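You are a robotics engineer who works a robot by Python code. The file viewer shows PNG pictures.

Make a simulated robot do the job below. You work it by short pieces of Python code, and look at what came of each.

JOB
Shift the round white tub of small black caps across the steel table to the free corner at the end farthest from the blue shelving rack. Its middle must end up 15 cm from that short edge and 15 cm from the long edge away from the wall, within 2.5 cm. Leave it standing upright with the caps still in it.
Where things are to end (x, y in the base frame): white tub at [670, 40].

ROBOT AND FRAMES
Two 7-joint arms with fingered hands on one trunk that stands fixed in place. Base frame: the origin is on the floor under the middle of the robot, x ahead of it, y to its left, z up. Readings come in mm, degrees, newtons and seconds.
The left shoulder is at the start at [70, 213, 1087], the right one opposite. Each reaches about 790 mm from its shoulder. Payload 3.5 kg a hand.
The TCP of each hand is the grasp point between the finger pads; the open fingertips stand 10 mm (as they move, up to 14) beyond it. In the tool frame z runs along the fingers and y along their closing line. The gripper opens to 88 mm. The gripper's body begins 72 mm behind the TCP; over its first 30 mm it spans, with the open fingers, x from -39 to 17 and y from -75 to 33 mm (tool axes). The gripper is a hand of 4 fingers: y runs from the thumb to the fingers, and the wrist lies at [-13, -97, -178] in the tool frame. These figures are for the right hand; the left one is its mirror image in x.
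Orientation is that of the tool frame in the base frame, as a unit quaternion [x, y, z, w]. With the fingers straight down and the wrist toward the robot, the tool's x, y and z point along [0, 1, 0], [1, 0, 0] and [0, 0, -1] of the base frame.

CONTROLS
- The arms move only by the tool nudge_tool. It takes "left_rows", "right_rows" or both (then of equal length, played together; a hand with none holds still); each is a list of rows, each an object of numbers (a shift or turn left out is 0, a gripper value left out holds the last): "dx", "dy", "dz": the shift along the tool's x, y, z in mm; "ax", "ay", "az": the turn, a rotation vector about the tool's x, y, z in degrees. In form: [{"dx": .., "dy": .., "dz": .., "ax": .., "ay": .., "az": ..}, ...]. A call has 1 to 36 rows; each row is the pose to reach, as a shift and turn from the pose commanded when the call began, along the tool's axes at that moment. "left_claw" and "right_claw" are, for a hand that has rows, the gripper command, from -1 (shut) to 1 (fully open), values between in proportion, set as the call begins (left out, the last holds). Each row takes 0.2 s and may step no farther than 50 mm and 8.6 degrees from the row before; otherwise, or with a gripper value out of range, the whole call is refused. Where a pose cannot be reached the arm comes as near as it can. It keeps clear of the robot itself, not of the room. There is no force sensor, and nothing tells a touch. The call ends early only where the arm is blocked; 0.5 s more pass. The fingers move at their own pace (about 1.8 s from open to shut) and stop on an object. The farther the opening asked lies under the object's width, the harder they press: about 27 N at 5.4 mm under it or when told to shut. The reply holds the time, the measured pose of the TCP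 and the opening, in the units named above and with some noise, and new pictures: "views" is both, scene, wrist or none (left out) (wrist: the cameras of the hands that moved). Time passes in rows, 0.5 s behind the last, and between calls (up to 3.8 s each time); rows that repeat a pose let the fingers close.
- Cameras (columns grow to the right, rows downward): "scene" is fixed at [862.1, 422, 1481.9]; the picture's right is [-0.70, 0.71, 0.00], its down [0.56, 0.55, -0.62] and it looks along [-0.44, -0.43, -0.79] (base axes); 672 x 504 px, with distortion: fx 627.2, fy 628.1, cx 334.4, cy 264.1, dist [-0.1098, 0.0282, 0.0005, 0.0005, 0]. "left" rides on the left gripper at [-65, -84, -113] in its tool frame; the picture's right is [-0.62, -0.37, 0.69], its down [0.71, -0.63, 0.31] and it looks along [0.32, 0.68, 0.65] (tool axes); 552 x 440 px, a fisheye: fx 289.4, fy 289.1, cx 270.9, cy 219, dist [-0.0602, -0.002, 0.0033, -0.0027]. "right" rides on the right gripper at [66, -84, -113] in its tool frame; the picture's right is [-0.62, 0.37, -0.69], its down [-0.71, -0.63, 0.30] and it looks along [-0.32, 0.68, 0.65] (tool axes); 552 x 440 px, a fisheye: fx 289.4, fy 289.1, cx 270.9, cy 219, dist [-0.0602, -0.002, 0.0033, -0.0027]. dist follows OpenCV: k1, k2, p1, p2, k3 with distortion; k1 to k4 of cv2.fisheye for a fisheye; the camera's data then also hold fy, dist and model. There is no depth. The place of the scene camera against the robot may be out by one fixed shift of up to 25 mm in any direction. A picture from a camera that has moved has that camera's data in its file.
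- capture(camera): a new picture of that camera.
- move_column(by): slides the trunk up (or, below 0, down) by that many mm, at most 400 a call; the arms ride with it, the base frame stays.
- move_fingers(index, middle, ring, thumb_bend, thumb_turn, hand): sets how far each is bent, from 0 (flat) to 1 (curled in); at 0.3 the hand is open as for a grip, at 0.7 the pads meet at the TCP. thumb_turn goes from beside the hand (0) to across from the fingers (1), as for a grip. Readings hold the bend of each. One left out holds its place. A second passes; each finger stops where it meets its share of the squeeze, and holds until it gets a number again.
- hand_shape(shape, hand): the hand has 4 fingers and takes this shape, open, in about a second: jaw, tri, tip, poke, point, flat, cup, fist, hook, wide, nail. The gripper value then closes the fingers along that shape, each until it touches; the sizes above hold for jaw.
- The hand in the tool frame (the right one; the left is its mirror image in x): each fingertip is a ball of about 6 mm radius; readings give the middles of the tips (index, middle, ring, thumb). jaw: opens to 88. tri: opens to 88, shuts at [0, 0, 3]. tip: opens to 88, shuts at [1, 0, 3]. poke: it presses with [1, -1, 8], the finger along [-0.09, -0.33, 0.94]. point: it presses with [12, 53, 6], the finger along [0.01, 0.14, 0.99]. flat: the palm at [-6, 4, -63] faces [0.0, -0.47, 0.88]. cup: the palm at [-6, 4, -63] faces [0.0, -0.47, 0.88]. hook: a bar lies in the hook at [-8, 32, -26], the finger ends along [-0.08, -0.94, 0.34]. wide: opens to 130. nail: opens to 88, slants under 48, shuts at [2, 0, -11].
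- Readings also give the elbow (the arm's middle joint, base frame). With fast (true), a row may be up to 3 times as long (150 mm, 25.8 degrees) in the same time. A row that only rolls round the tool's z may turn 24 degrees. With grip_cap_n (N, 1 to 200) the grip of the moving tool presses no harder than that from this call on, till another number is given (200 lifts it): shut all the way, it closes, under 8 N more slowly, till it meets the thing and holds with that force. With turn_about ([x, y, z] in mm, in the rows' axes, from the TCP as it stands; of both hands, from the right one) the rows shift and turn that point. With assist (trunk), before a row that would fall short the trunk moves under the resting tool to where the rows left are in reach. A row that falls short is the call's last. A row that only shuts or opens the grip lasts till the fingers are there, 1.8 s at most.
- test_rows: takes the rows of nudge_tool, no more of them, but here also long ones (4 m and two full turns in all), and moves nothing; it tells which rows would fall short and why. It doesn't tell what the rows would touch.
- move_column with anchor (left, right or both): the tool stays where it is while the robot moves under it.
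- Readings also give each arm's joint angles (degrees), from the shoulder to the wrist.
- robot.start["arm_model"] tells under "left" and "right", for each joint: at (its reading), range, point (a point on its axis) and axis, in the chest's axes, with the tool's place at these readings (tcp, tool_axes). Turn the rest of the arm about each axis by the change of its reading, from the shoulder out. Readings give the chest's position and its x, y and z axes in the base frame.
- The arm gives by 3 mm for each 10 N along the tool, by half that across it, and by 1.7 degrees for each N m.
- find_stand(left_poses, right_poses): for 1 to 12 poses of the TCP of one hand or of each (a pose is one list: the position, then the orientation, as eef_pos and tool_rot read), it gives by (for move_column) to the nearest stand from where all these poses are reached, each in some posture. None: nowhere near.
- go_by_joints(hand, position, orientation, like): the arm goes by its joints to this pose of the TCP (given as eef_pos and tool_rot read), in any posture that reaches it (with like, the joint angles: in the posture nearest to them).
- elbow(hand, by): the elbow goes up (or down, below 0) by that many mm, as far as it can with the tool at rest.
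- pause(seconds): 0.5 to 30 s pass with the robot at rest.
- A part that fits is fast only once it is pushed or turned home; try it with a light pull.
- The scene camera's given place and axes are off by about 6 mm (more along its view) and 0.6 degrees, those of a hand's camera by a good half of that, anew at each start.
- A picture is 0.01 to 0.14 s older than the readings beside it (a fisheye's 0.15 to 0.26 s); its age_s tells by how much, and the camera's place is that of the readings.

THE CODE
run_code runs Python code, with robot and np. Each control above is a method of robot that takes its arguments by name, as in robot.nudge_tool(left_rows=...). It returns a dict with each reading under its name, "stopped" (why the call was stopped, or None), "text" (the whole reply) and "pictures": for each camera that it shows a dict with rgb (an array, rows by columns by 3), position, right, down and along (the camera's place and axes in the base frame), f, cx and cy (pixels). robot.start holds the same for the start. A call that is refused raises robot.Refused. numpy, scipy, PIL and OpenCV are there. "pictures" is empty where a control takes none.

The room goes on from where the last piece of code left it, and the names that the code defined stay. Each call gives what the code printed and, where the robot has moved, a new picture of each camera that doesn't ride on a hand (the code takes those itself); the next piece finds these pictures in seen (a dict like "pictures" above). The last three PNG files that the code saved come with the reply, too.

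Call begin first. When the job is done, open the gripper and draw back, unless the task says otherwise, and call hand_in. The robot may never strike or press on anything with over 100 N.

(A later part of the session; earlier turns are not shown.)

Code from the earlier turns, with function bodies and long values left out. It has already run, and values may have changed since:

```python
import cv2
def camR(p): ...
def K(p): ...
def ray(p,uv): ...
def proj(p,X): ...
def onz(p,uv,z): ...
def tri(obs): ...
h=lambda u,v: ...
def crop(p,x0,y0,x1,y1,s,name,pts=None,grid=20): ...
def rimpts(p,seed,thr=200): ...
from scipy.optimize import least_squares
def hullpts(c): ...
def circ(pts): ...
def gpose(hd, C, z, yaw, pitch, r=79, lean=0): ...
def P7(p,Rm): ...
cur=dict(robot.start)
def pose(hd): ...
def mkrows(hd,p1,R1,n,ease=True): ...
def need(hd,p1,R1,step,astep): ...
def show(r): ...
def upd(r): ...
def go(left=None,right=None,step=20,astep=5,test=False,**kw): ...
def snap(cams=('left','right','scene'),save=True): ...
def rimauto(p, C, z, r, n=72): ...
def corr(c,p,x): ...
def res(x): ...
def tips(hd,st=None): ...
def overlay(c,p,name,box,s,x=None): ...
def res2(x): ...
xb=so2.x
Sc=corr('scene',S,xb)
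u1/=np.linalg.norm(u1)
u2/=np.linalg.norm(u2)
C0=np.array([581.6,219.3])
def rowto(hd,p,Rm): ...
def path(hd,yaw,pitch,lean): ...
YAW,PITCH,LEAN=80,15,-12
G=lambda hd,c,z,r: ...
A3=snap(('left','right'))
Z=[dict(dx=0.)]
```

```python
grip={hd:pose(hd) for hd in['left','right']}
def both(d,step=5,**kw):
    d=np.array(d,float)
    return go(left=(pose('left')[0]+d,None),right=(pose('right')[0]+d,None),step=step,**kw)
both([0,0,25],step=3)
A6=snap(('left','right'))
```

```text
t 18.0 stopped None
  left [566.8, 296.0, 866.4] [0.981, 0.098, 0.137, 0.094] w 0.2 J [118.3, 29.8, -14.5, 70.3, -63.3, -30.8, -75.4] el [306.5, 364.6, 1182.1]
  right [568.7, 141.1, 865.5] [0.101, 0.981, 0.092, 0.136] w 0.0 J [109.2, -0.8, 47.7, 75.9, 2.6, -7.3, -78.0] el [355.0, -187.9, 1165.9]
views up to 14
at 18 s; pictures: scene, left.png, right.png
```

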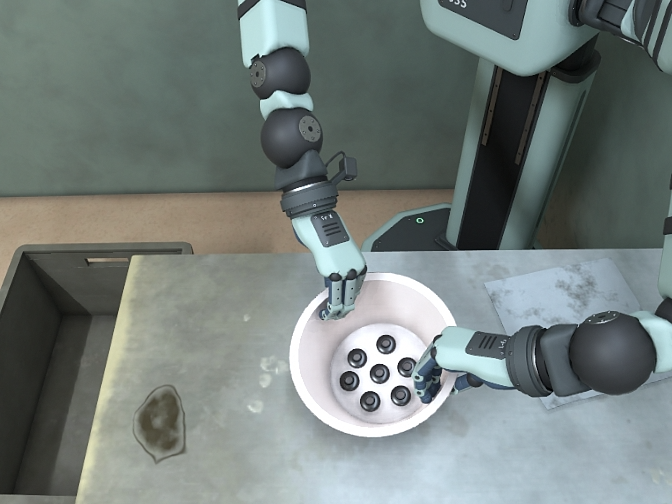

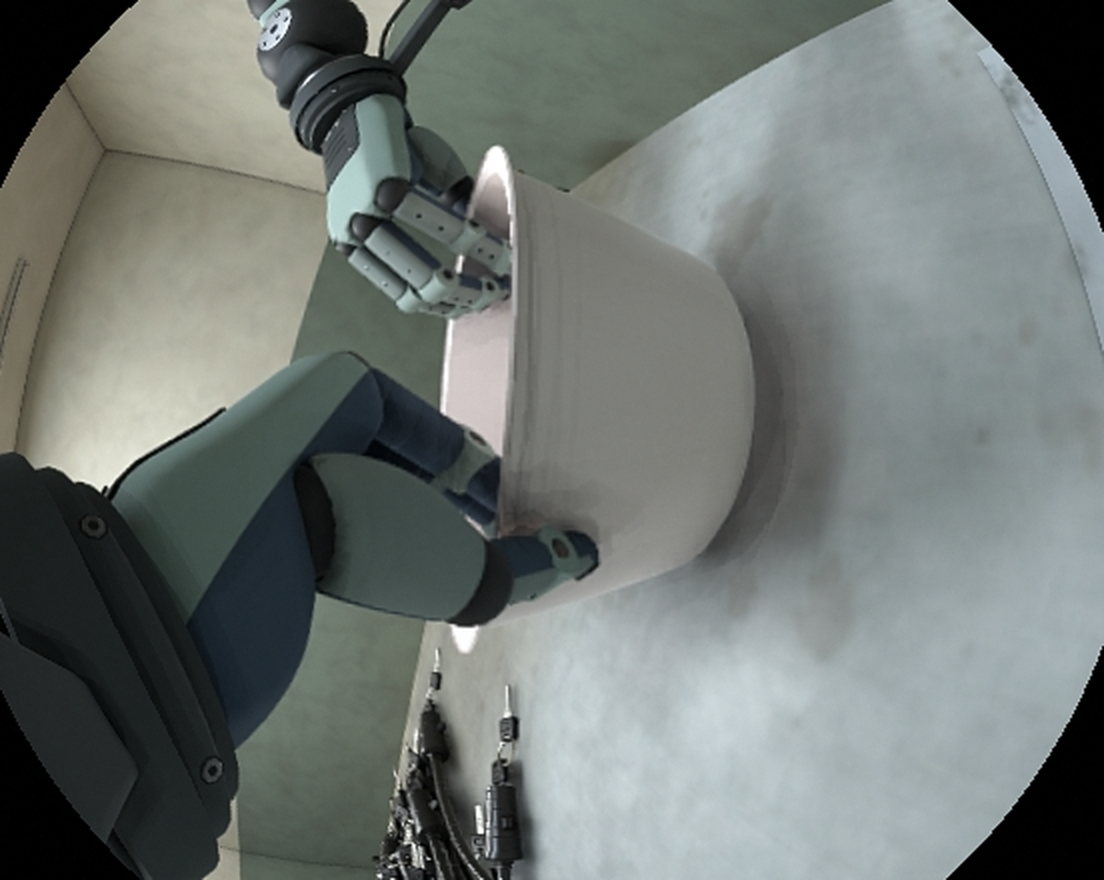

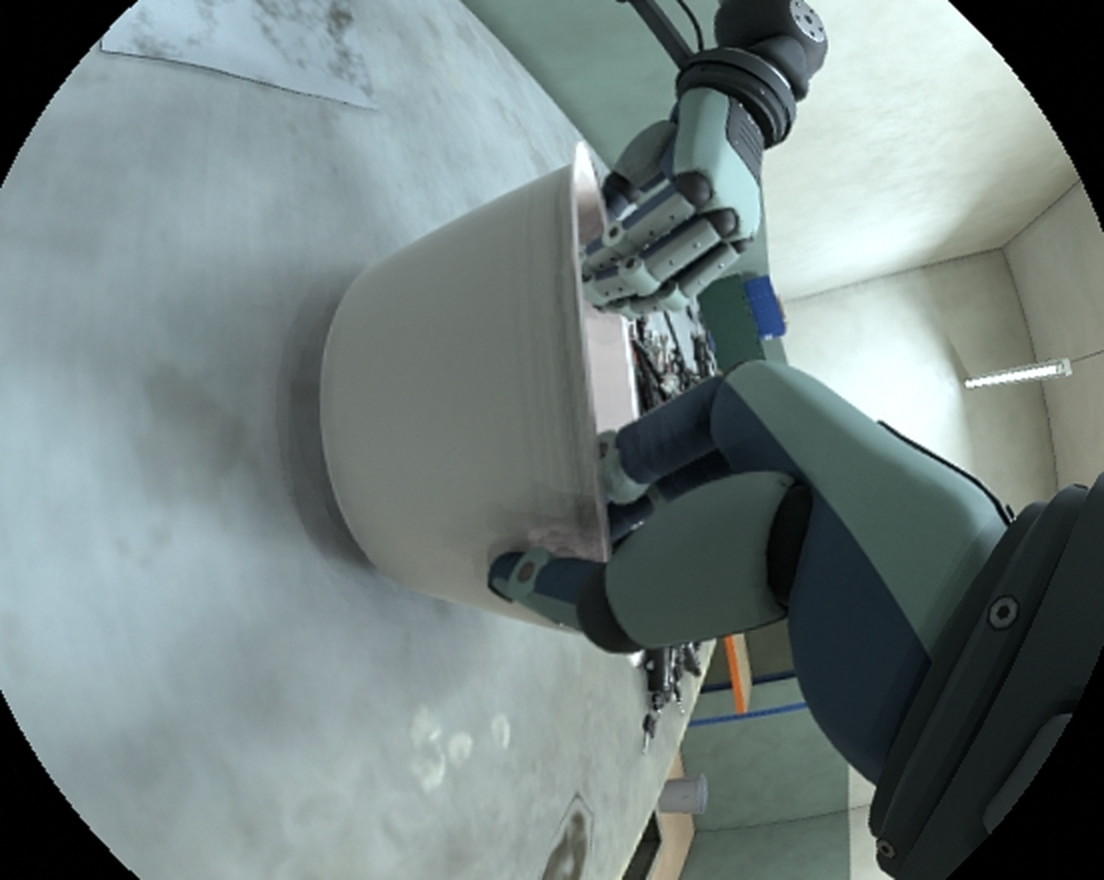

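```python
def fitrim(p,C,z,thr=215):
    g=p['rgb'].min(2); m=(g>thr).astype(np.uint8)
    n,lab=cv2.connectedComponents(m); u=proj(p,[C[0],C[1],z]); 
    sub=lab[int(u[1])-60:int(u[1])+60,int(u[0])-60:int(u[0])+60]; k=np.bincount(sub[sub>0]).argmax()
    cs,_=cv2.findContours((lab==k).astype(np.uint8),cv2.RETR_EXTERNAL,cv2.CHAIN_APPROX_NONE)
    c=hullpts(max(cs,key=len).reshape(-1,2).astype(float)); d=ray(p,c)
    def f(x):
        n=np.array([x[3],x[4],1.]);n/=np.linalg.norm(n); t=((x[:3]-p['position'])@n)/(d@n)
        return np.linalg.norm(p['position']+d*t[:,None]-x[:3],axis=1)-93.1
    s=least_squares(f,[C[0],C[1],z,0,0],loss='cauchy',f_scale=.7)
    print('rim centre',s.x[:3].round(1),'tilt x,y',np.degrees(np.arctan(s.x[3:])).round(1),'n',len(c),'med',np.median(np.abs(s.fun)).round(2)); return s.x
fitrim(Sc,C0,868); fitrim(corr('scene',seen['scene'],xb),C0,890)
both([0,0,-24],step=2.5)
A7=snap(('scene',),save=False); fitrim(corr('scene',A7['scene'],xb),C0,868)
for yaw,pitch,lean in [(90,15,-12),(90,20,-12),(90,24,-12)]:
    r=robot.test_rows(left_rows=path('left',yaw,pitch,lean)[1:],right_rows=path('right',yaw,pitch,lean)[1:])
    print(yaw,pitch,lean,r['text'])
```

```text
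rim centre [581.6 219.4 868.6] tilt x,y [0.7 0.3] n 402 med 0.25
rim centre [585.7 216.4 876.9] tilt x,y [13.5  2.8] n 286 med 0.26
t 20.3 stopped None
  left [566.7, 294.8, 846.9] [0.98, 0.098, 0.144, 0.094] w 0.2 J [114.8, 30.1, -13.4, 68.8, -63.2, -29.2, -76.9] el [309.6, 365.6, 1166.4]
  right [567.9, 142.6, 842.9] [0.099, 0.981, 0.094, 0.138] w 0.0 J [106.2, -1.7, 46.2, 74.4, 0.9, -5.9, -79.4] el [361.5, -184.1, 1150.8]
views up to 15
rim centre [533.2 187.3 802.2] tilt x,y [-6.5 -2.6] n 128 med 0.66
90 15 -12 every row is in reach
left fingertips at the last pose, as now bent (base frame): [[666.0, 142.0, 941.0], [680.0, 144.0, 944.0], [693.0, 142.0, 950.0], [670.0, 152.0, 940.0]]
right fingertips at the last pose, as now bent (base frame): [[663.0, -60.0, 945.0], [676.0, -61.0, 949.0], [689.0, -62.0, 957.0], [668.0, -71.0, 946.0]]
90 20 -12 every row is in reach
left fingertips at the last pose, as now bent (base frame): [[666.0, 142.0, 941.0], [680.0, 144.0, 945.0], [692.0, 142.0, 952.0], [670.0, 152.0, 940.0]]
right fingertips at the last pose, as now bent (base frame): [[664.0, -60.0, 944.0], [676.0, -61.0, 950.0], [688.0, -62.0, 958.0], [668.0, -71.0, 946.0]]
90 24 -12 every row is in reach
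left fingertips at the last pose, as now bent (base frame): [[667.0, 142.0, 940.0], [680.0, 144.0, 946.0], [692.0, 143.0, 953.0], [670.0, 152.0, 940.0]]
right fingertips at the last pose, as now bent (base frame): [[664.0, -60.0, 944.0], [676.0, -62.0, 950.0], [688.0, -63.0, 960.0], [669.0, -71.0, 946.0]]
at 20 s; pictures: scene
```

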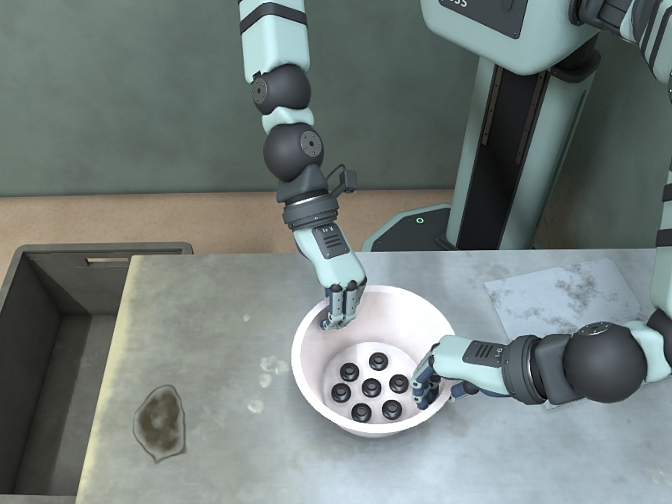

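```python
upd(robot.nudge_tool(left_rows=Z*4,right_rows=Z*4,left_claw=0.2,right_claw=0.2))
A8=snap(('scene',),save=False); q=corr('scene',A8['scene'],xb)
def rimflat(q,C,z=868.4):
    u=rimauto(q,C,z,93.4,n=120); X=onz(q,u,z)
    s=least_squares(lambda c:np.linalg.norm(X[:,:2]-c[:2],axis=1)-c[2],[C[0],C[1],93.4],loss='cauchy',f_scale=.5)
    print('flat rim',s.x.round(1),len(u),np.median(np.abs(s.fun)).round(2)); return s.x[:2]
rimflat(Sc,C0); Cn=rimflat(q,C0); fitrim(q,C0,868,thr=200)
print(Cn)
```

```text
t 22.8 stopped None
  left [568.3, 295.3, 843.8] [0.981, 0.1, 0.138, 0.092] w 52.3 J [114.4, 30.1, -13.2, 68.6, -63.0, -29.4, -76.6] el [310.3, 365.6, 1166.3]
  right [567.2, 143.4, 840.5] [0.099, 0.981, 0.092, 0.136] w 52.1 J [106.2, -1.6, 46.2, 74.5, 0.9, -6.1, -79.3] el [360.2, -183.6, 1148.9]
views up to 16
flat rim [581.3 219.4  94.1] 114 0.28
flat rim [581.7 218.4  94.1] 92 0.22
rim centre [582.7 218.9 870. ] tilt x,y [ 0.7 -0.3] n 330 med 0.28
[581.72157586 218.40327101]
at 23 s; pictures: scene
```

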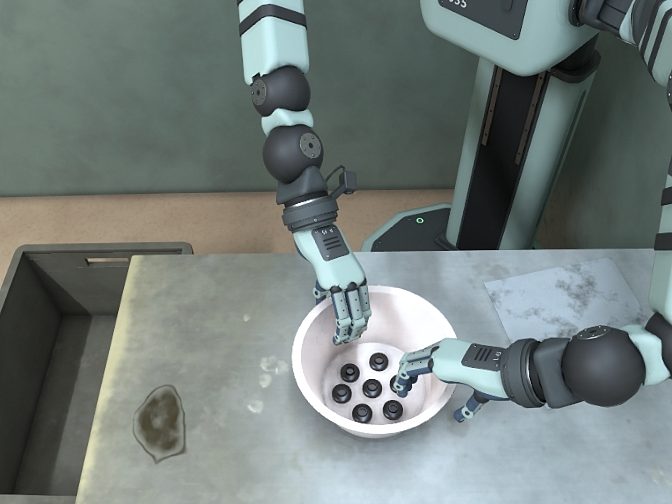

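```python
C0=np.array([581.3,218.2]); YAW=90
go(left=G('left',C0,843,78),right=G('right',C0,843,78),step=3,astep=2)
upd(robot.nudge_tool(left_rows=Z*5,right_rows=Z*5,left_claw=-1,right_claw=-1,grip_cap_n=22))
for hd in['left','right']:
    T=tips(hd); print(hd,cur[hd+'_bend'],T.round(1).tolist())
grip={hd:pose(hd) for hd in['left','right']}
both([0,0,22],step=3)
A9=snap(); fitrim(corr('scene',A9['scene'],xb),C0,890,thr=200)
```

```text
t 24.5 stopped None
  left [580.4, 297.0, 842.1] [0.986, 0.012, 0.128, 0.103] w 52.3 J [101.3, 34.9, 4.2, 46.0, -67.6, -48.9, -70.9] el [312.7, 378.7, 1107.2]
  right [581.2, 139.9, 843.0] [0.014, 0.986, 0.103, 0.131] w 52.1 J [103.4, -2.6, 44.2, 64.3, -4.5, -20.3, -85.4] el [360.9, -179.7, 1134.9]
t 27.8 stopped None
  left [581.2, 296.4, 841.9] [0.986, 0.011, 0.129, 0.105] w 0.4 J [101.4, 34.8, 4.0, 46.2, -67.6, -48.6, -71.0] el [312.7, 378.7, 1107.2]
  right [581.4, 140.3, 843.5] [0.014, 0.986, 0.103, 0.132] w 0.2 J [103.4, -2.6, 44.2, 64.2, -4.5, -20.3, -85.4] el [360.9, -179.7, 1134.9]
left [0.71, 0.7, 0.69, 0.69, 1.0] [[578.6, 291.4, 839.4], [589.5, 291.6, 842.3], [602.7, 290.3, 849.5], [581.5, 302.3, 839.7]]
right [0.7, 0.7, 0.69, 0.69, 1.0] [[576.3, 145.8, 839.8], [590.4, 144.8, 843.3], [603.2, 146.0, 851.2], [581.3, 135.5, 841.1]]
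t 29.9 stopped None
  left [581.3, 295.2, 865.4] [0.986, 0.011, 0.127, 0.105] w 0.4 J [105.1, 34.7, 2.4, 47.9, -68.4, -49.4, -69.3] el [313.1, 380.8, 1126.2]
  right [582.0, 140.3, 865.6] [0.014, 0.986, 0.104, 0.13] w 0.2 J [106.3, -2.1, 44.9, 65.4, -3.9, -21.5, -83.9] el [357.6, -181.9, 1147.6]
views up to 19
rim centre [545.3 201.4 836.1] tilt x,y [-0.4  7.2] n 146 med 0.32
at 30 s; pictures: scene, left.png, right.png, scene.png
```

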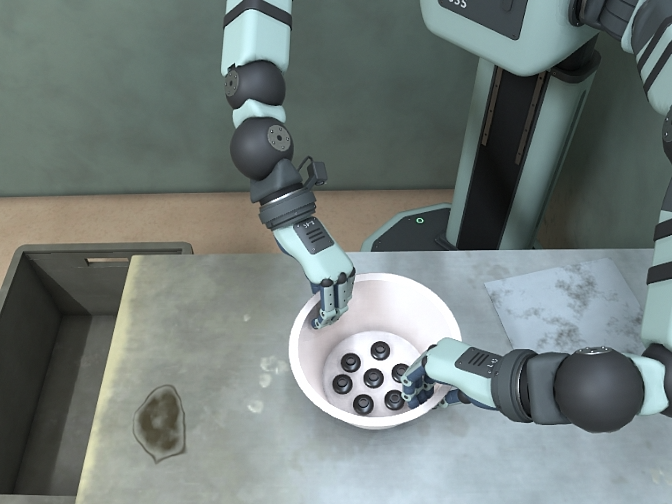

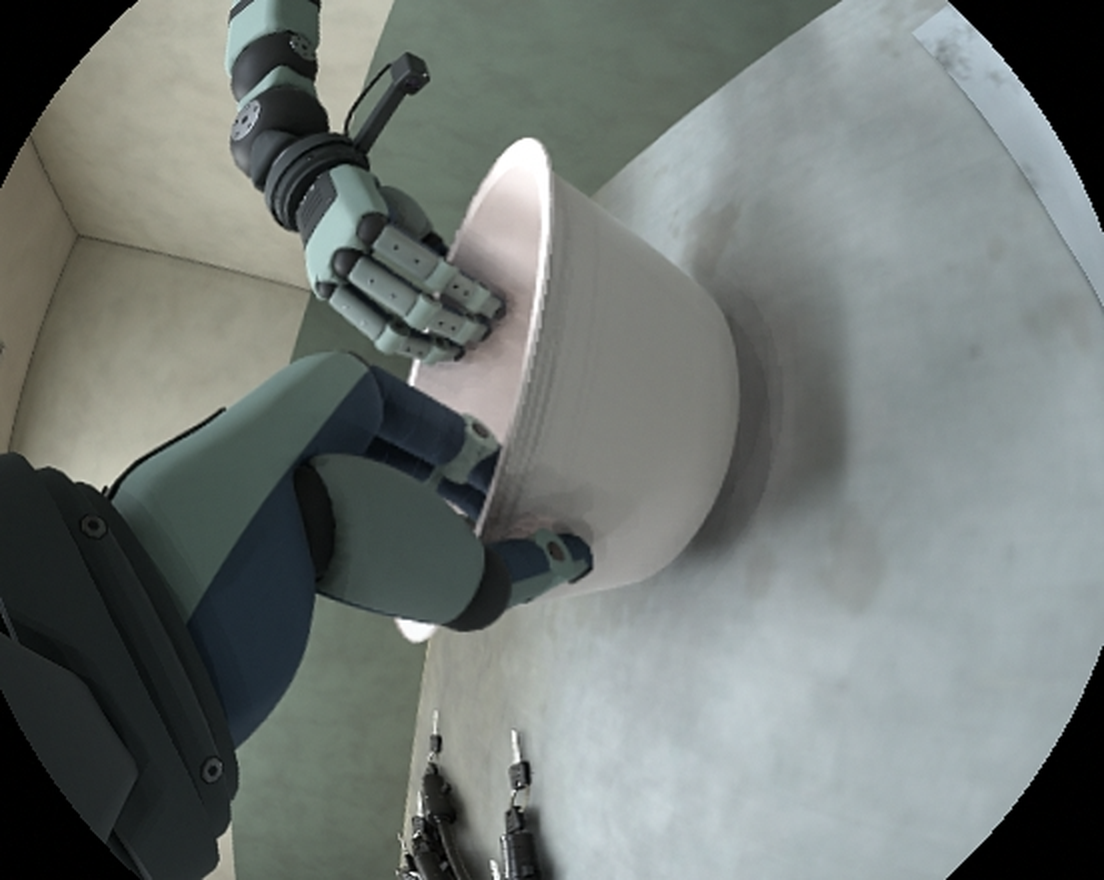

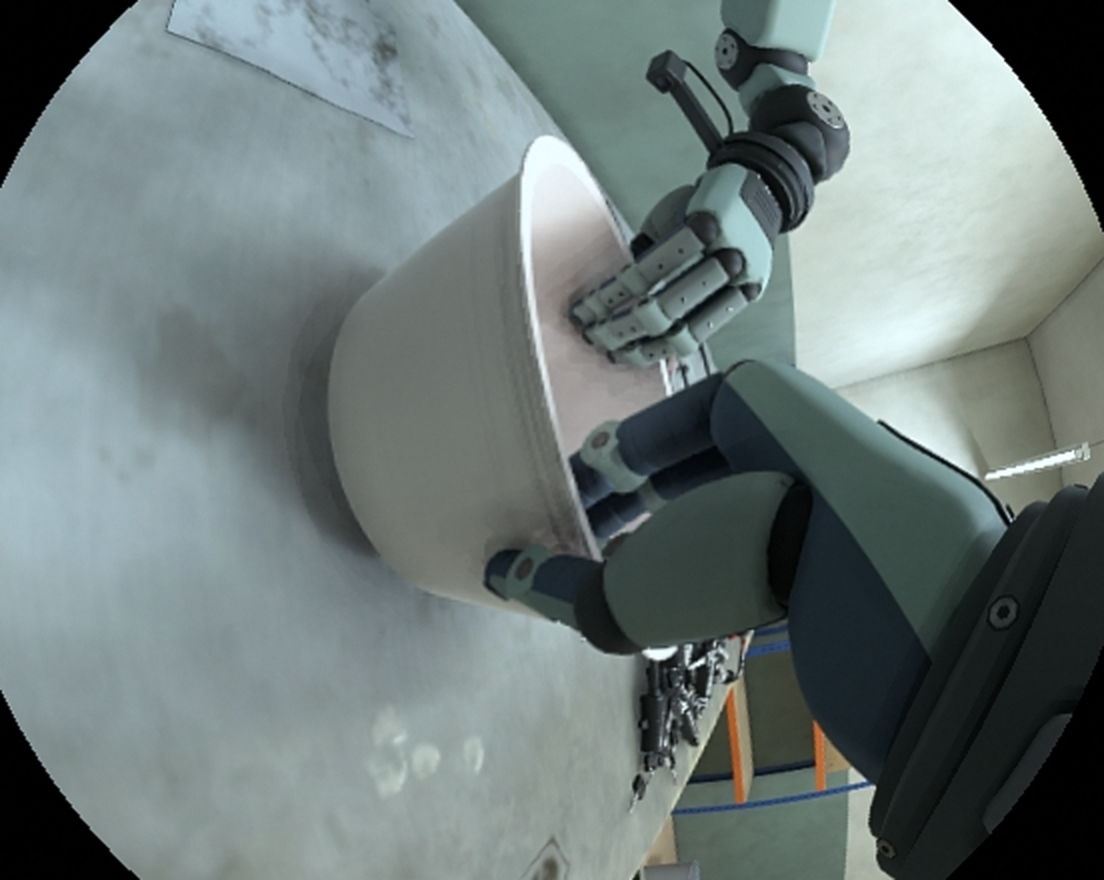

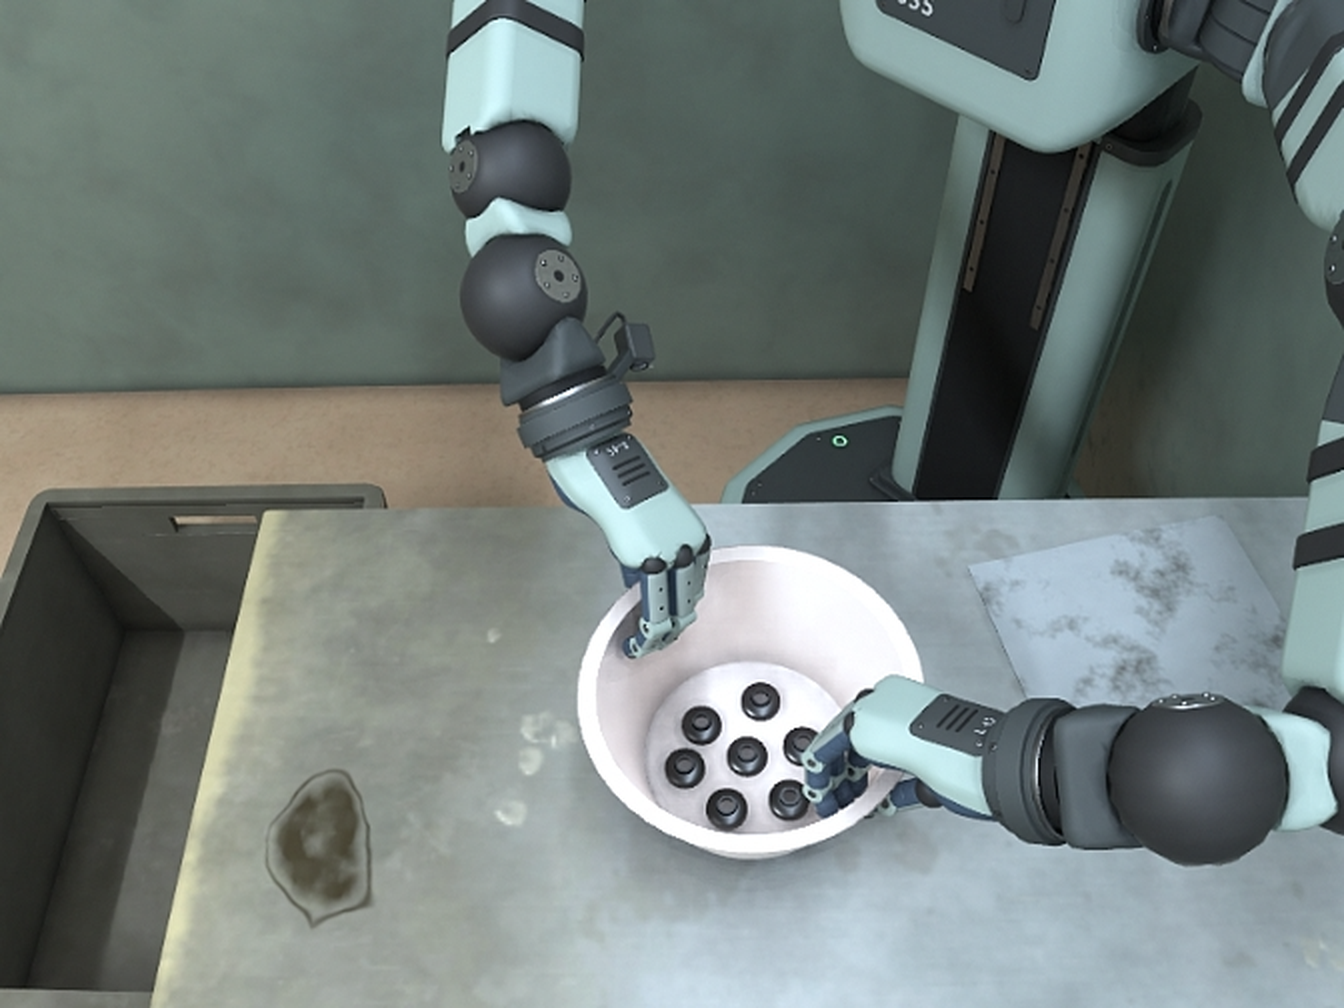

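```python
rimflat(corr('scene',A9['scene'],xb),C0,z=890.5)
C1=np.array([668.5,40.]); D=np.r_[C1-C0,0]
r=both(D,step=8,test=True)
if r['text'].startswith('every row'):
    both(D/2,step=6)
    print('hand gap',pose('left')[0]-pose('right')[0])
```

```text
flat rim [582.6 217.5  95.6] 92 0.98
every row is in reach
left fingertips at the last pose, as now bent (base frame): [[665.0, 114.0, 861.0], [676.0, 114.0, 864.0], [690.0, 113.0, 871.0], [668.0, 124.0, 861.0]]
right fingertips at the last pose, as now bent (base frame): [[664.0, -34.0, 863.0], [678.0, -35.0, 865.0], [691.0, -34.0, 874.0], [668.0, -45.0, 863.0]]
t 33.7 stopped None
  left [625.3, 206.4, 863.7] [0.986, 0.011, 0.127, 0.104] w 0.4 J [102.1, 24.2, 7.9, 44.0, -60.9, -45.4, -65.9] el [341.5, 332.1, 1115.6]
  right [625.1, 50.2, 866.3] [0.013, 0.986, 0.103, 0.131] w 0.2 J [104.8, 6.4, 40.6, 60.5, -9.3, -31.5, -87.7] el [362.9, -230.9, 1140.8]
hand gap [  0.2 156.2  -2.6]
at 34 s; pictures: scene
```

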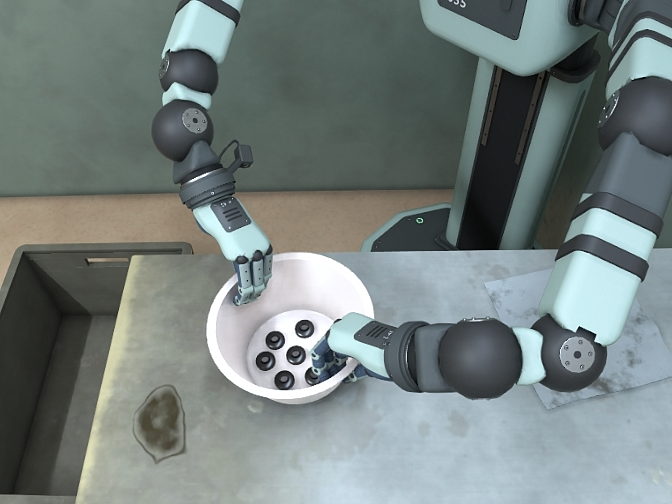

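```python
mid=(pose('left')[0]+pose('right')[0])/2
both(np.r_[C1-mid[:2],0],step=6)
print('mid',(pose('left')[0]+pose('right')[0])/2,'gap',pose('left')[0]-pose('right')[0])
A10=snap(('left','right')); q=corr('scene',snap(('scene',),save=False)['scene'],xb); rimflat(q,C1,z=890.5)
```

```text
t 37.5 stopped None
  left [669.3, 117.5, 863.6] [0.986, 0.011, 0.127, 0.104] w 0.0 J [92.2, 14.2, 25.7, 26.9, -46.5, -54.7, -66.5] el [359.7, 276.6, 1073.2]
  right [669.4, -39.4, 864.9] [0.014, 0.986, 0.104, 0.13] w 0.2 J [98.6, 11.3, 39.6, 44.1, -14.2, -47.1, -90.1] el [360.8, -251.2, 1109.8]
mid [669.35  39.05 864.25] gap [ -0.1 156.9  -1.3]
views up to 21
views up to 22
flat rim [670.2  42.4  94.6] 95 1.45
at 37 s; pictures: scene, left.png, right.png
```

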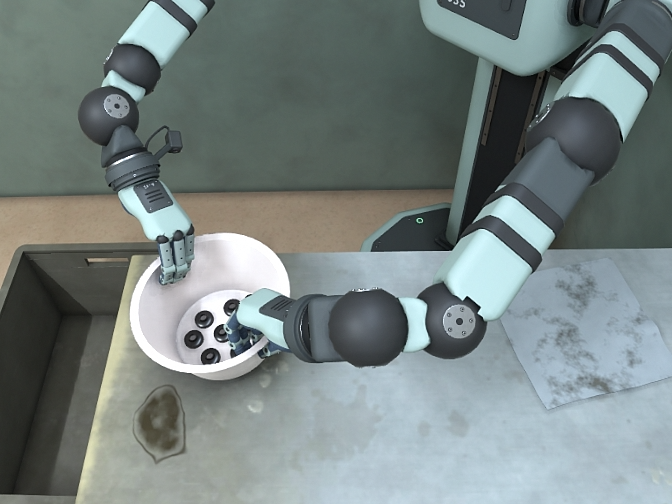

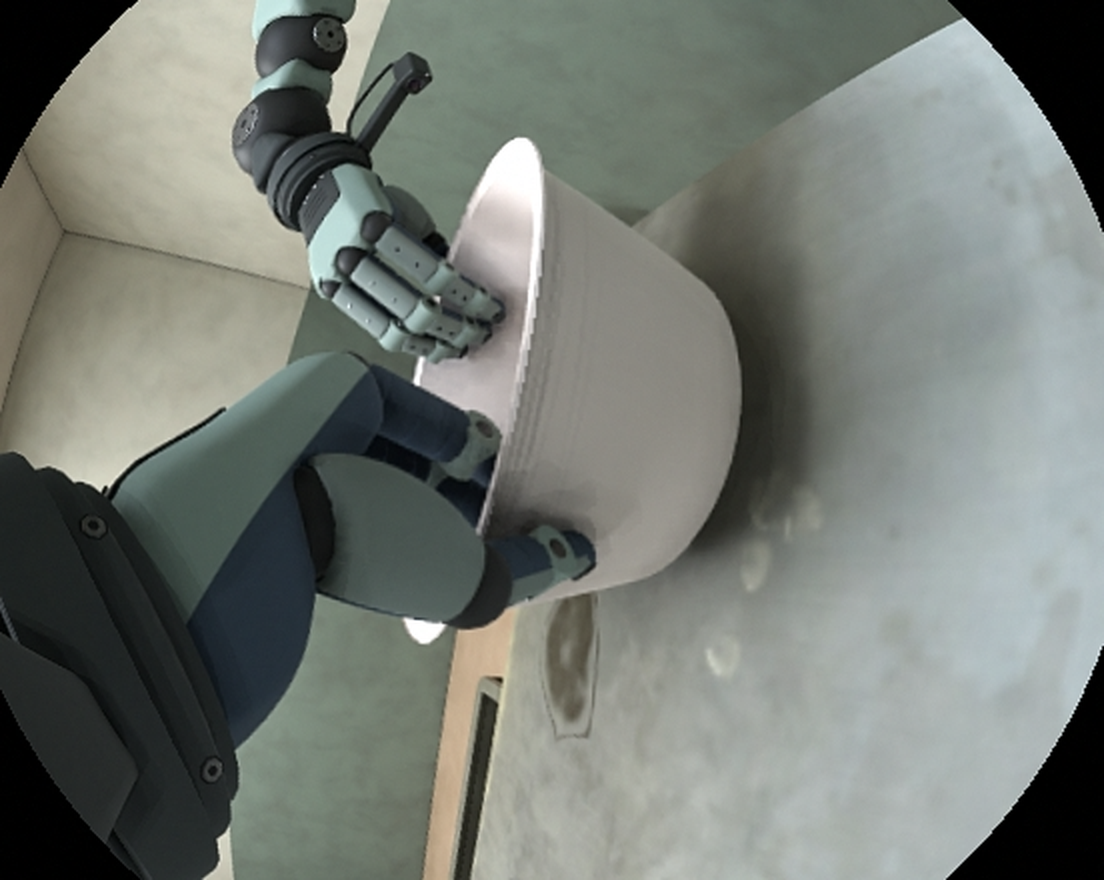

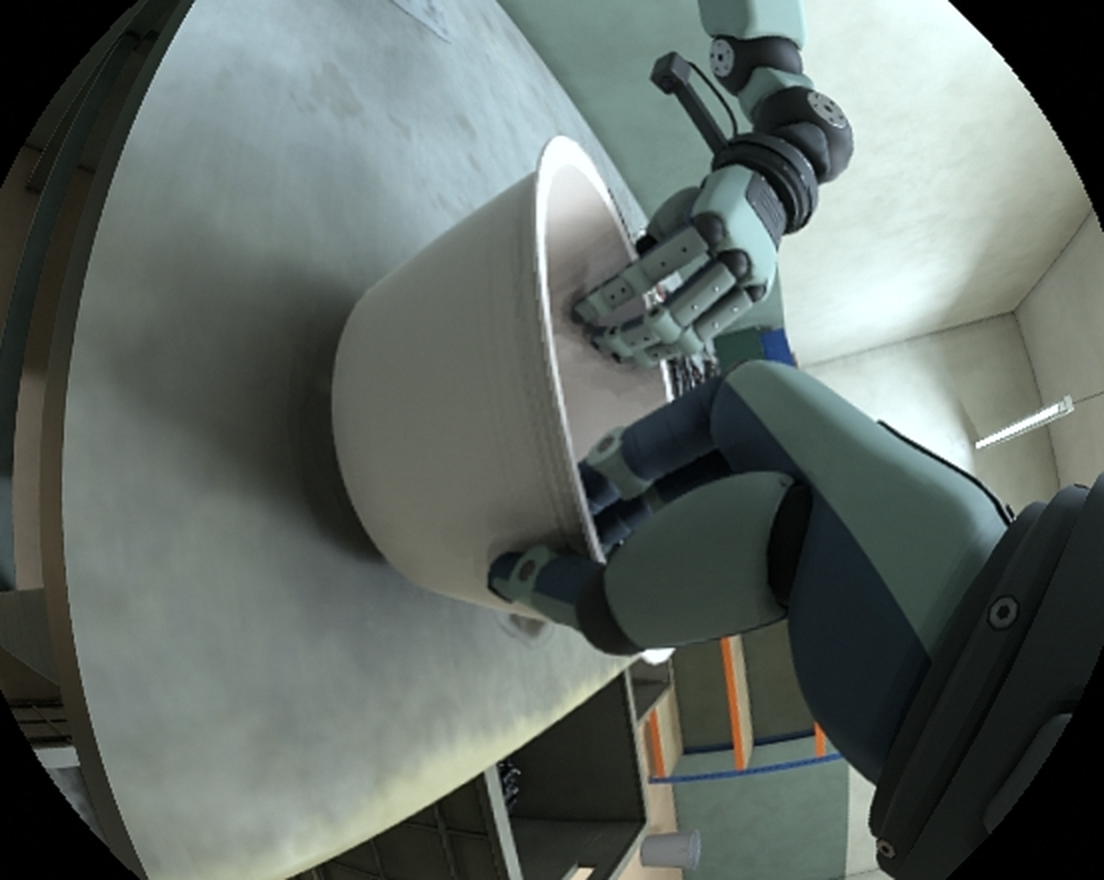

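```python
both([0,0,-21.5],step=2)
A11=snap(('left','right')); q=corr('scene',snap(('scene',),save=False)['scene'],xb); rimflat(q,C1)
```

```text
t 40.2 stopped None
  left [669.7, 117.1, 843.7] [0.986, 0.01, 0.13, 0.104] w 0.2 J [88.5, 13.6, 28.7, 23.9, -43.5, -55.9, -70.4] el [356.3, 267.5, 1056.0]
  right [667.9, -38.3, 846.1] [0.013, 0.986, 0.104, 0.132] w 0.2 J [95.7, 10.6, 39.6, 41.8, -15.0, -46.7, -90.9] el [363.7, -247.5, 1094.7]
views up to 24
views up to 25
flat rim [668.4  39.1  95.1] 93 0.66
at 40 s; pictures: scene, left.png, right.png
```

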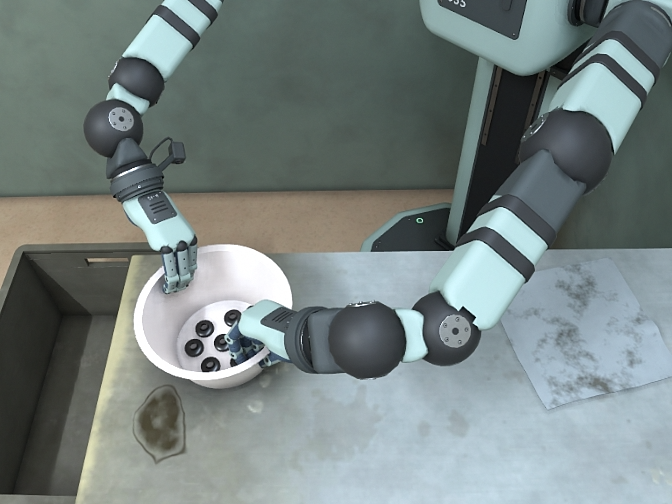

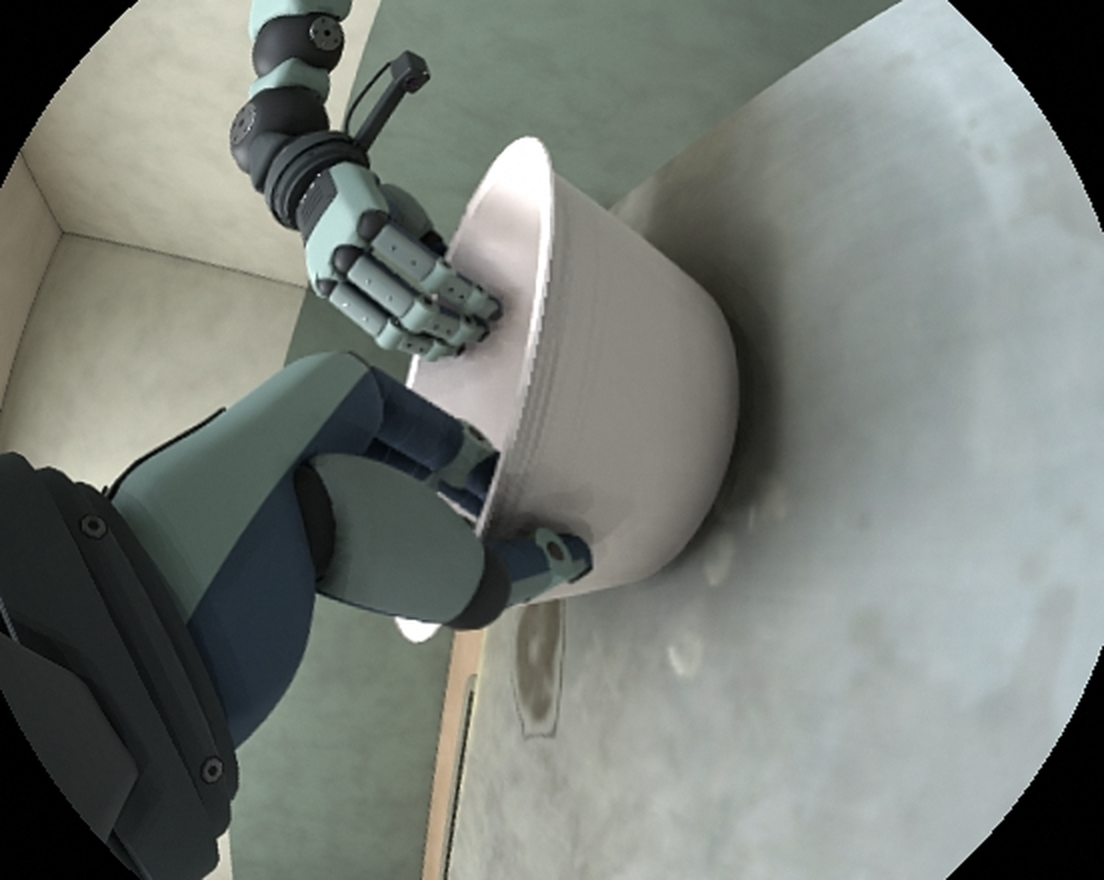

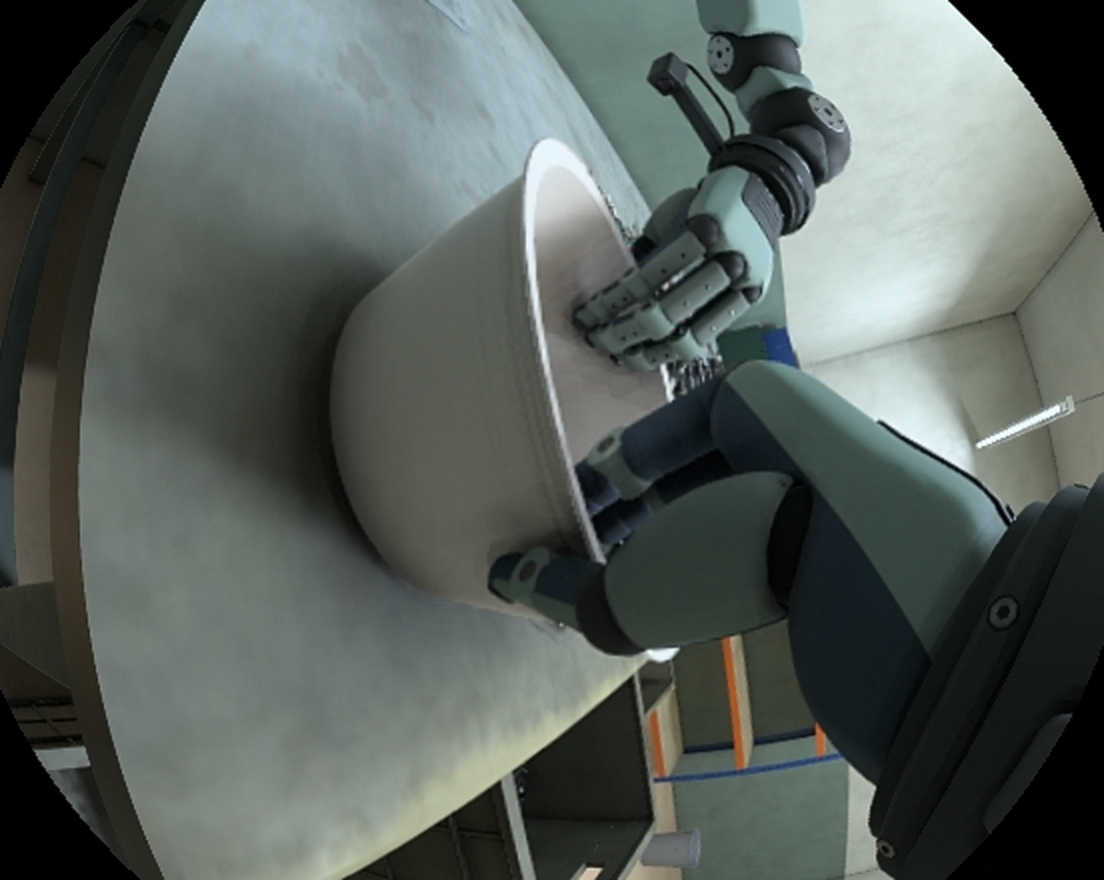

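```python
upd(robot.nudge_tool(left_rows=Z*4,right_rows=Z*4,left_claw=0.25,right_claw=0.25))
q=corr('scene',snap(('scene',),save=False)['scene'],xb); Cf=rimflat(q,C1)
a=dict(left=G('left',Cf,915,93),right=G('right',Cf,915,93))
if go(**a,step=7,test=True)['text'].startswith('every row') and cur['left_width']>45 and cur['right_width']>45:
    go(**a,step=7)
```

```text
t 43.5 stopped None
  left [667.3, 121.2, 843.1] [0.986, 0.013, 0.127, 0.103] w 52.8 J [89.5, 14.1, 26.4, 25.6, -45.5, -54.1, -68.7] el [358.8, 273.2, 1057.1]
  right [668.3, -37.8, 844.5] [0.016, 0.986, 0.102, 0.131] w 53.8 J [96.0, 10.8, 39.4, 42.6, -14.9, -46.2, -90.8] el [365.6, -250.2, 1093.8]
views up to 26
flat rim [669.2  39.1  94.2] 95 0.25
every row is in reach
left fingertips at the last pose, as now bent (base frame): [[665.0, 96.0, 918.0], [678.0, 98.0, 921.0], [691.0, 98.0, 928.0], [670.0, 163.0, 906.0]]
right fingertips at the last pose, as now bent (base frame): [[665.0, -22.0, 918.0], [680.0, -22.0, 922.0], [691.0, -23.0, 928.0], [670.0, -89.0, 906.0]]
t 46.2 stopped None
  left [668.4, 130.9, 914.4] [0.986, 0.012, 0.13, 0.107] w 52.8 J [98.7, 16.4, 25.2, 30.3, -48.2, -56.8, -63.1] el [357.1, 286.8, 1105.2]
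  right [668.6, -54.8, 915.0] [0.011, 0.985, 0.107, 0.131] w 53.8 J [104.6, 13.8, 39.1, 46.6, -14.8, -50.4, -87.5] el [355.8, -266.9, 1137.8]
at 46 s; pictures: scene
```

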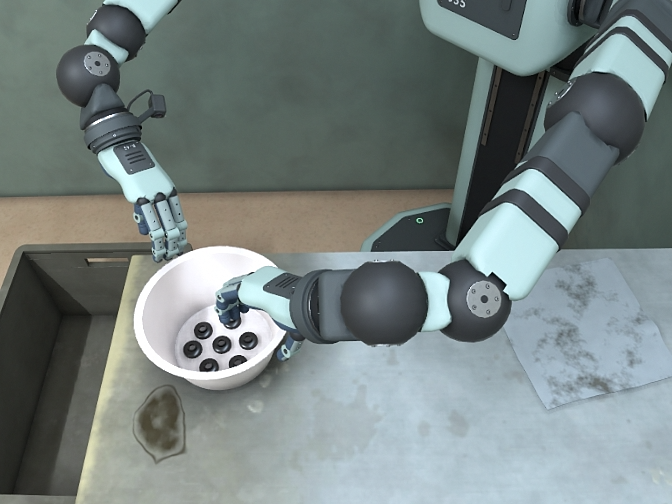

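```python
a=dict(left=([560,230,1010],gpose('left',C1,0,55,10)[1]),right=([560,-130,1010],gpose('right',C1,0,55,10)[1]))
if go(**a,step=12,test=True)['text'].startswith('every row'):
    go(**a,step=12,left_claw=1,right_claw=1)
F=snap()
for c in F:
    Cf=rimflat(corr(c,F[c],xb),C1); v=Cf-xb[23:25]
    print(c,'from the two edges',round(v@u1),round(v@u2))
```

```text
every row is in reach
left fingertips at the last pose, as now bent (base frame): [[576.0, 198.0, 1006.0], [586.0, 207.0, 1009.0], [598.0, 214.0, 1014.0], [540.0, 257.0, 1008.0]]
right fingertips at the last pose, as now bent (base frame): [[576.0, -100.0, 1006.0], [589.0, -108.0, 1009.0], [599.0, -115.0, 1014.0], [541.0, -159.0, 1008.0]]
t 50.4 stopped None
  left [558.8, 228.6, 1009.8] [0.949, 0.302, 0.084, -0.028] w 85.8 J [149.3, 4.7, -20.2, 93.6, -43.7, -25.5, -46.5] el [243.1, 247.4, 1323.1]
  right [560.6, -129.2, 1010.7] [0.299, 0.95, -0.027, 0.085] w 87.2 J [145.4, 25.9, 32.4, 98.0, 17.2, -23.9, -65.4] el [242.4, -328.4, 1296.3]
views up to 29
flat rim [671.4  39.6  93.6] 120 0.31
left from the two edges 146 154
flat rim [670.4  38.6  93.7] 120 0.35
right from the two edges 146 153
flat rim [669.2  38.8  94.3] 120 0.22
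scene from the two edges 147 152
at 50 s; pictures: scene, left.png, right.png, scene.png
```

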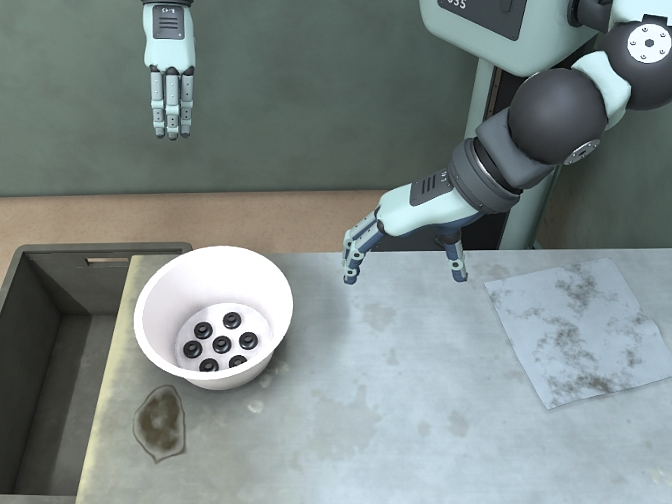

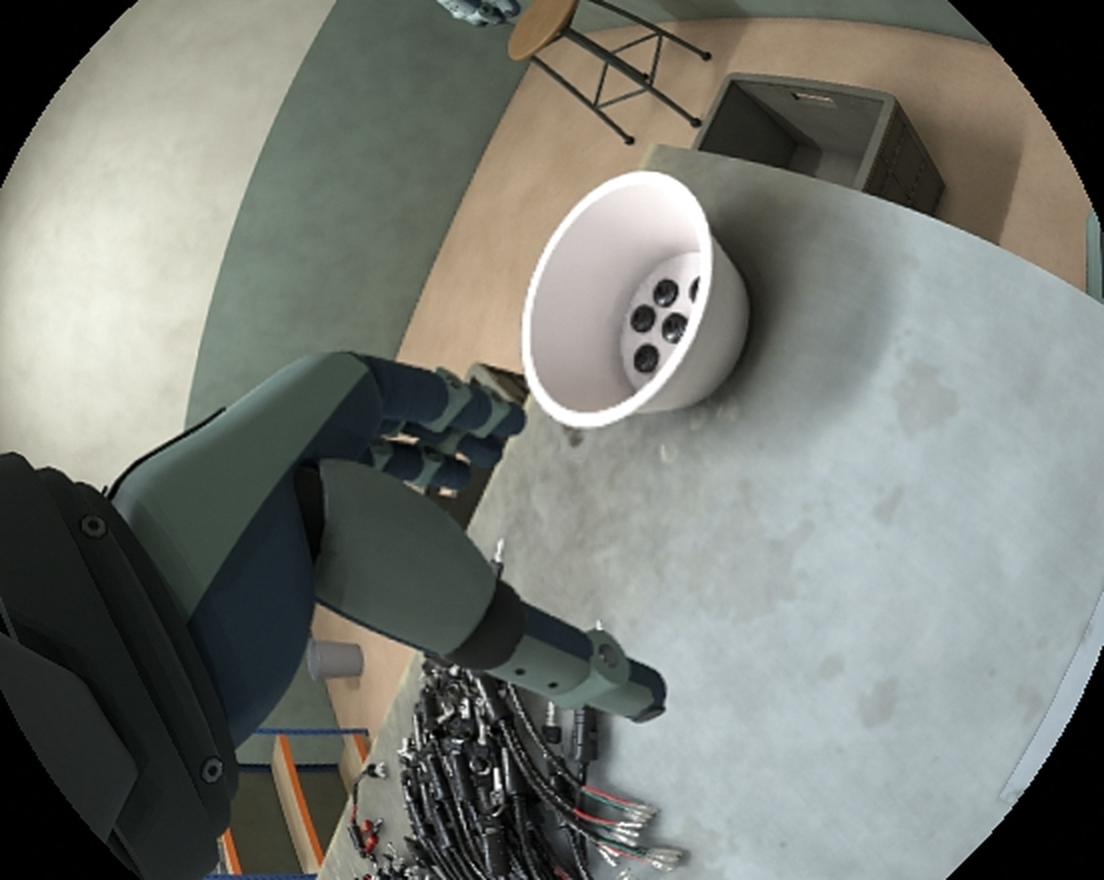

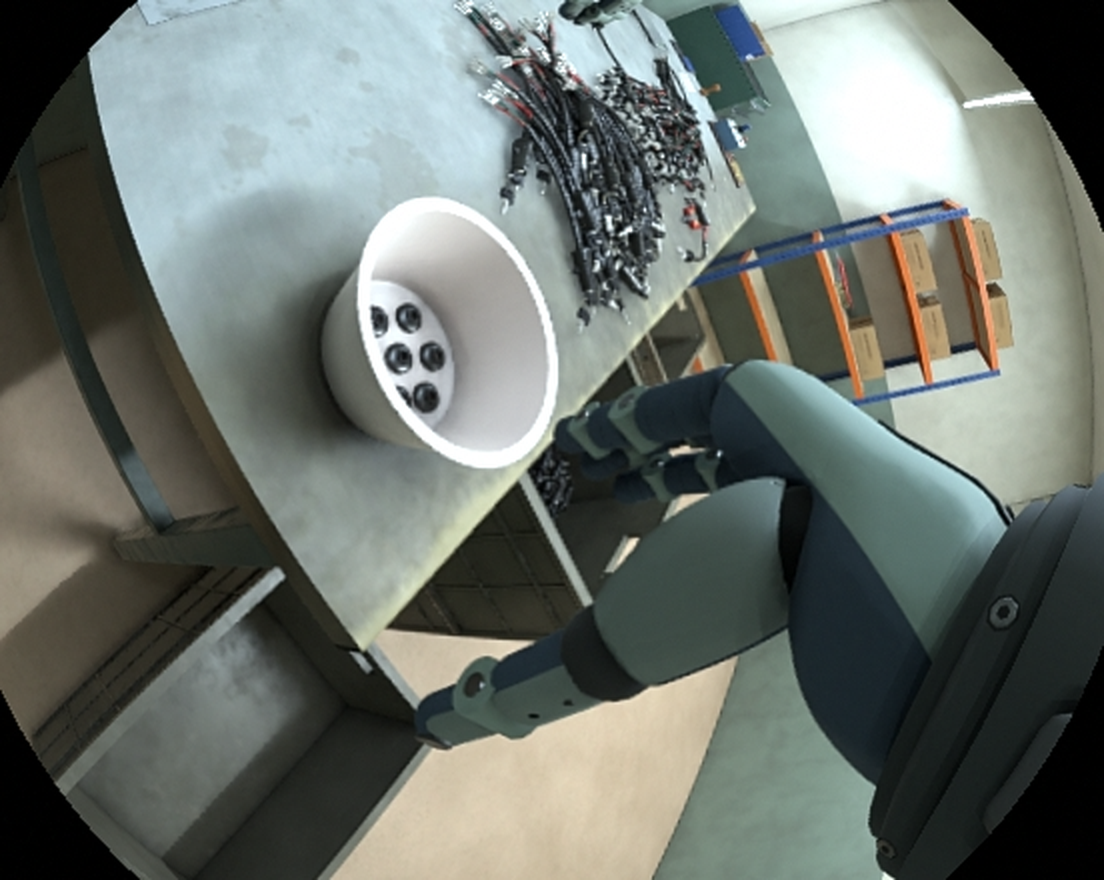

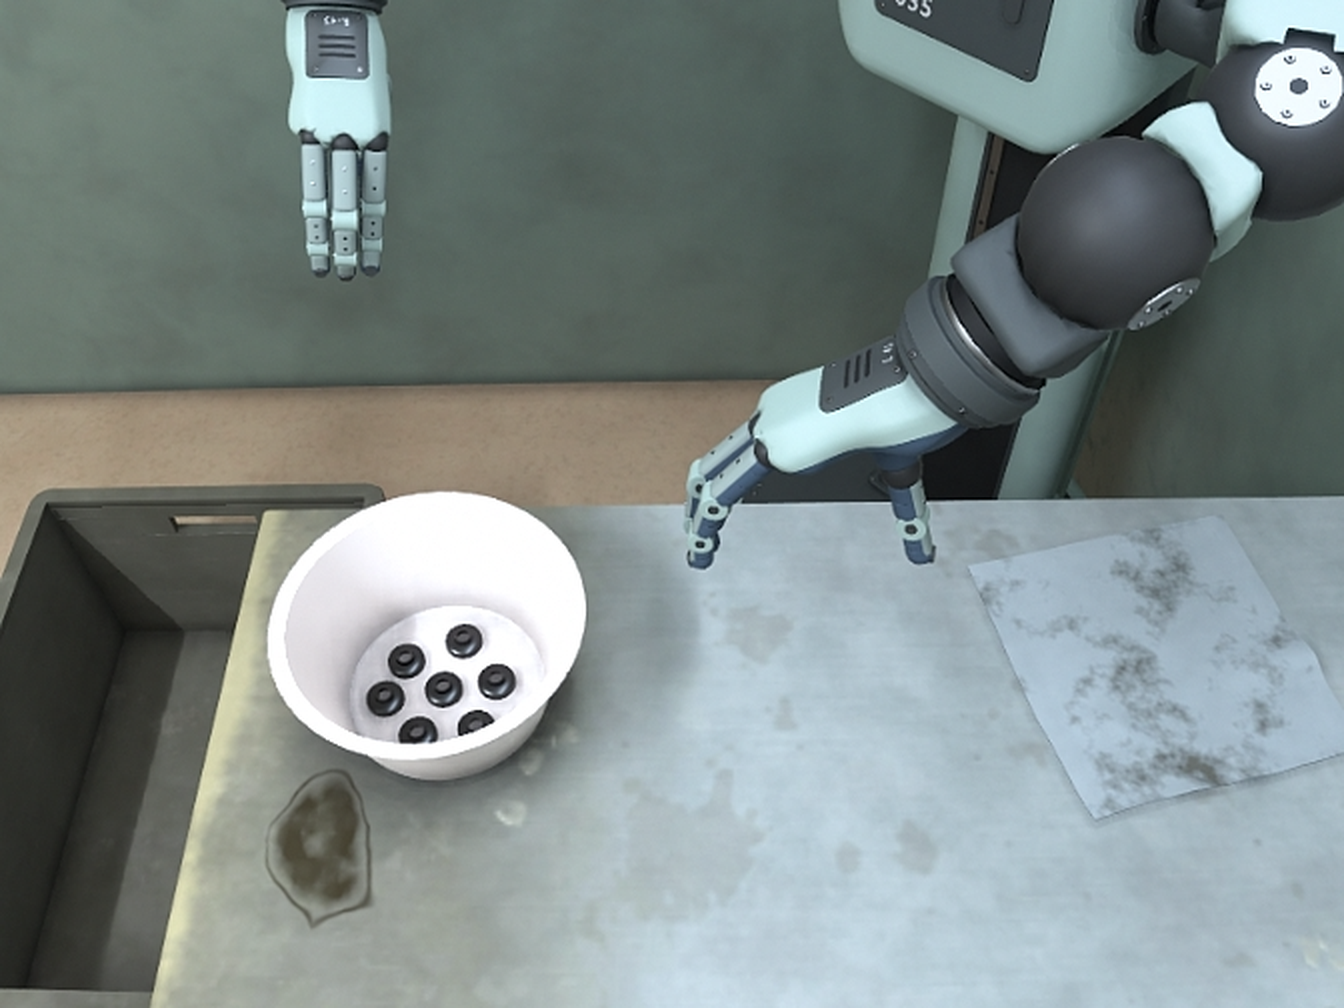

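Request:
hand_in()

```text
Handed in.
```

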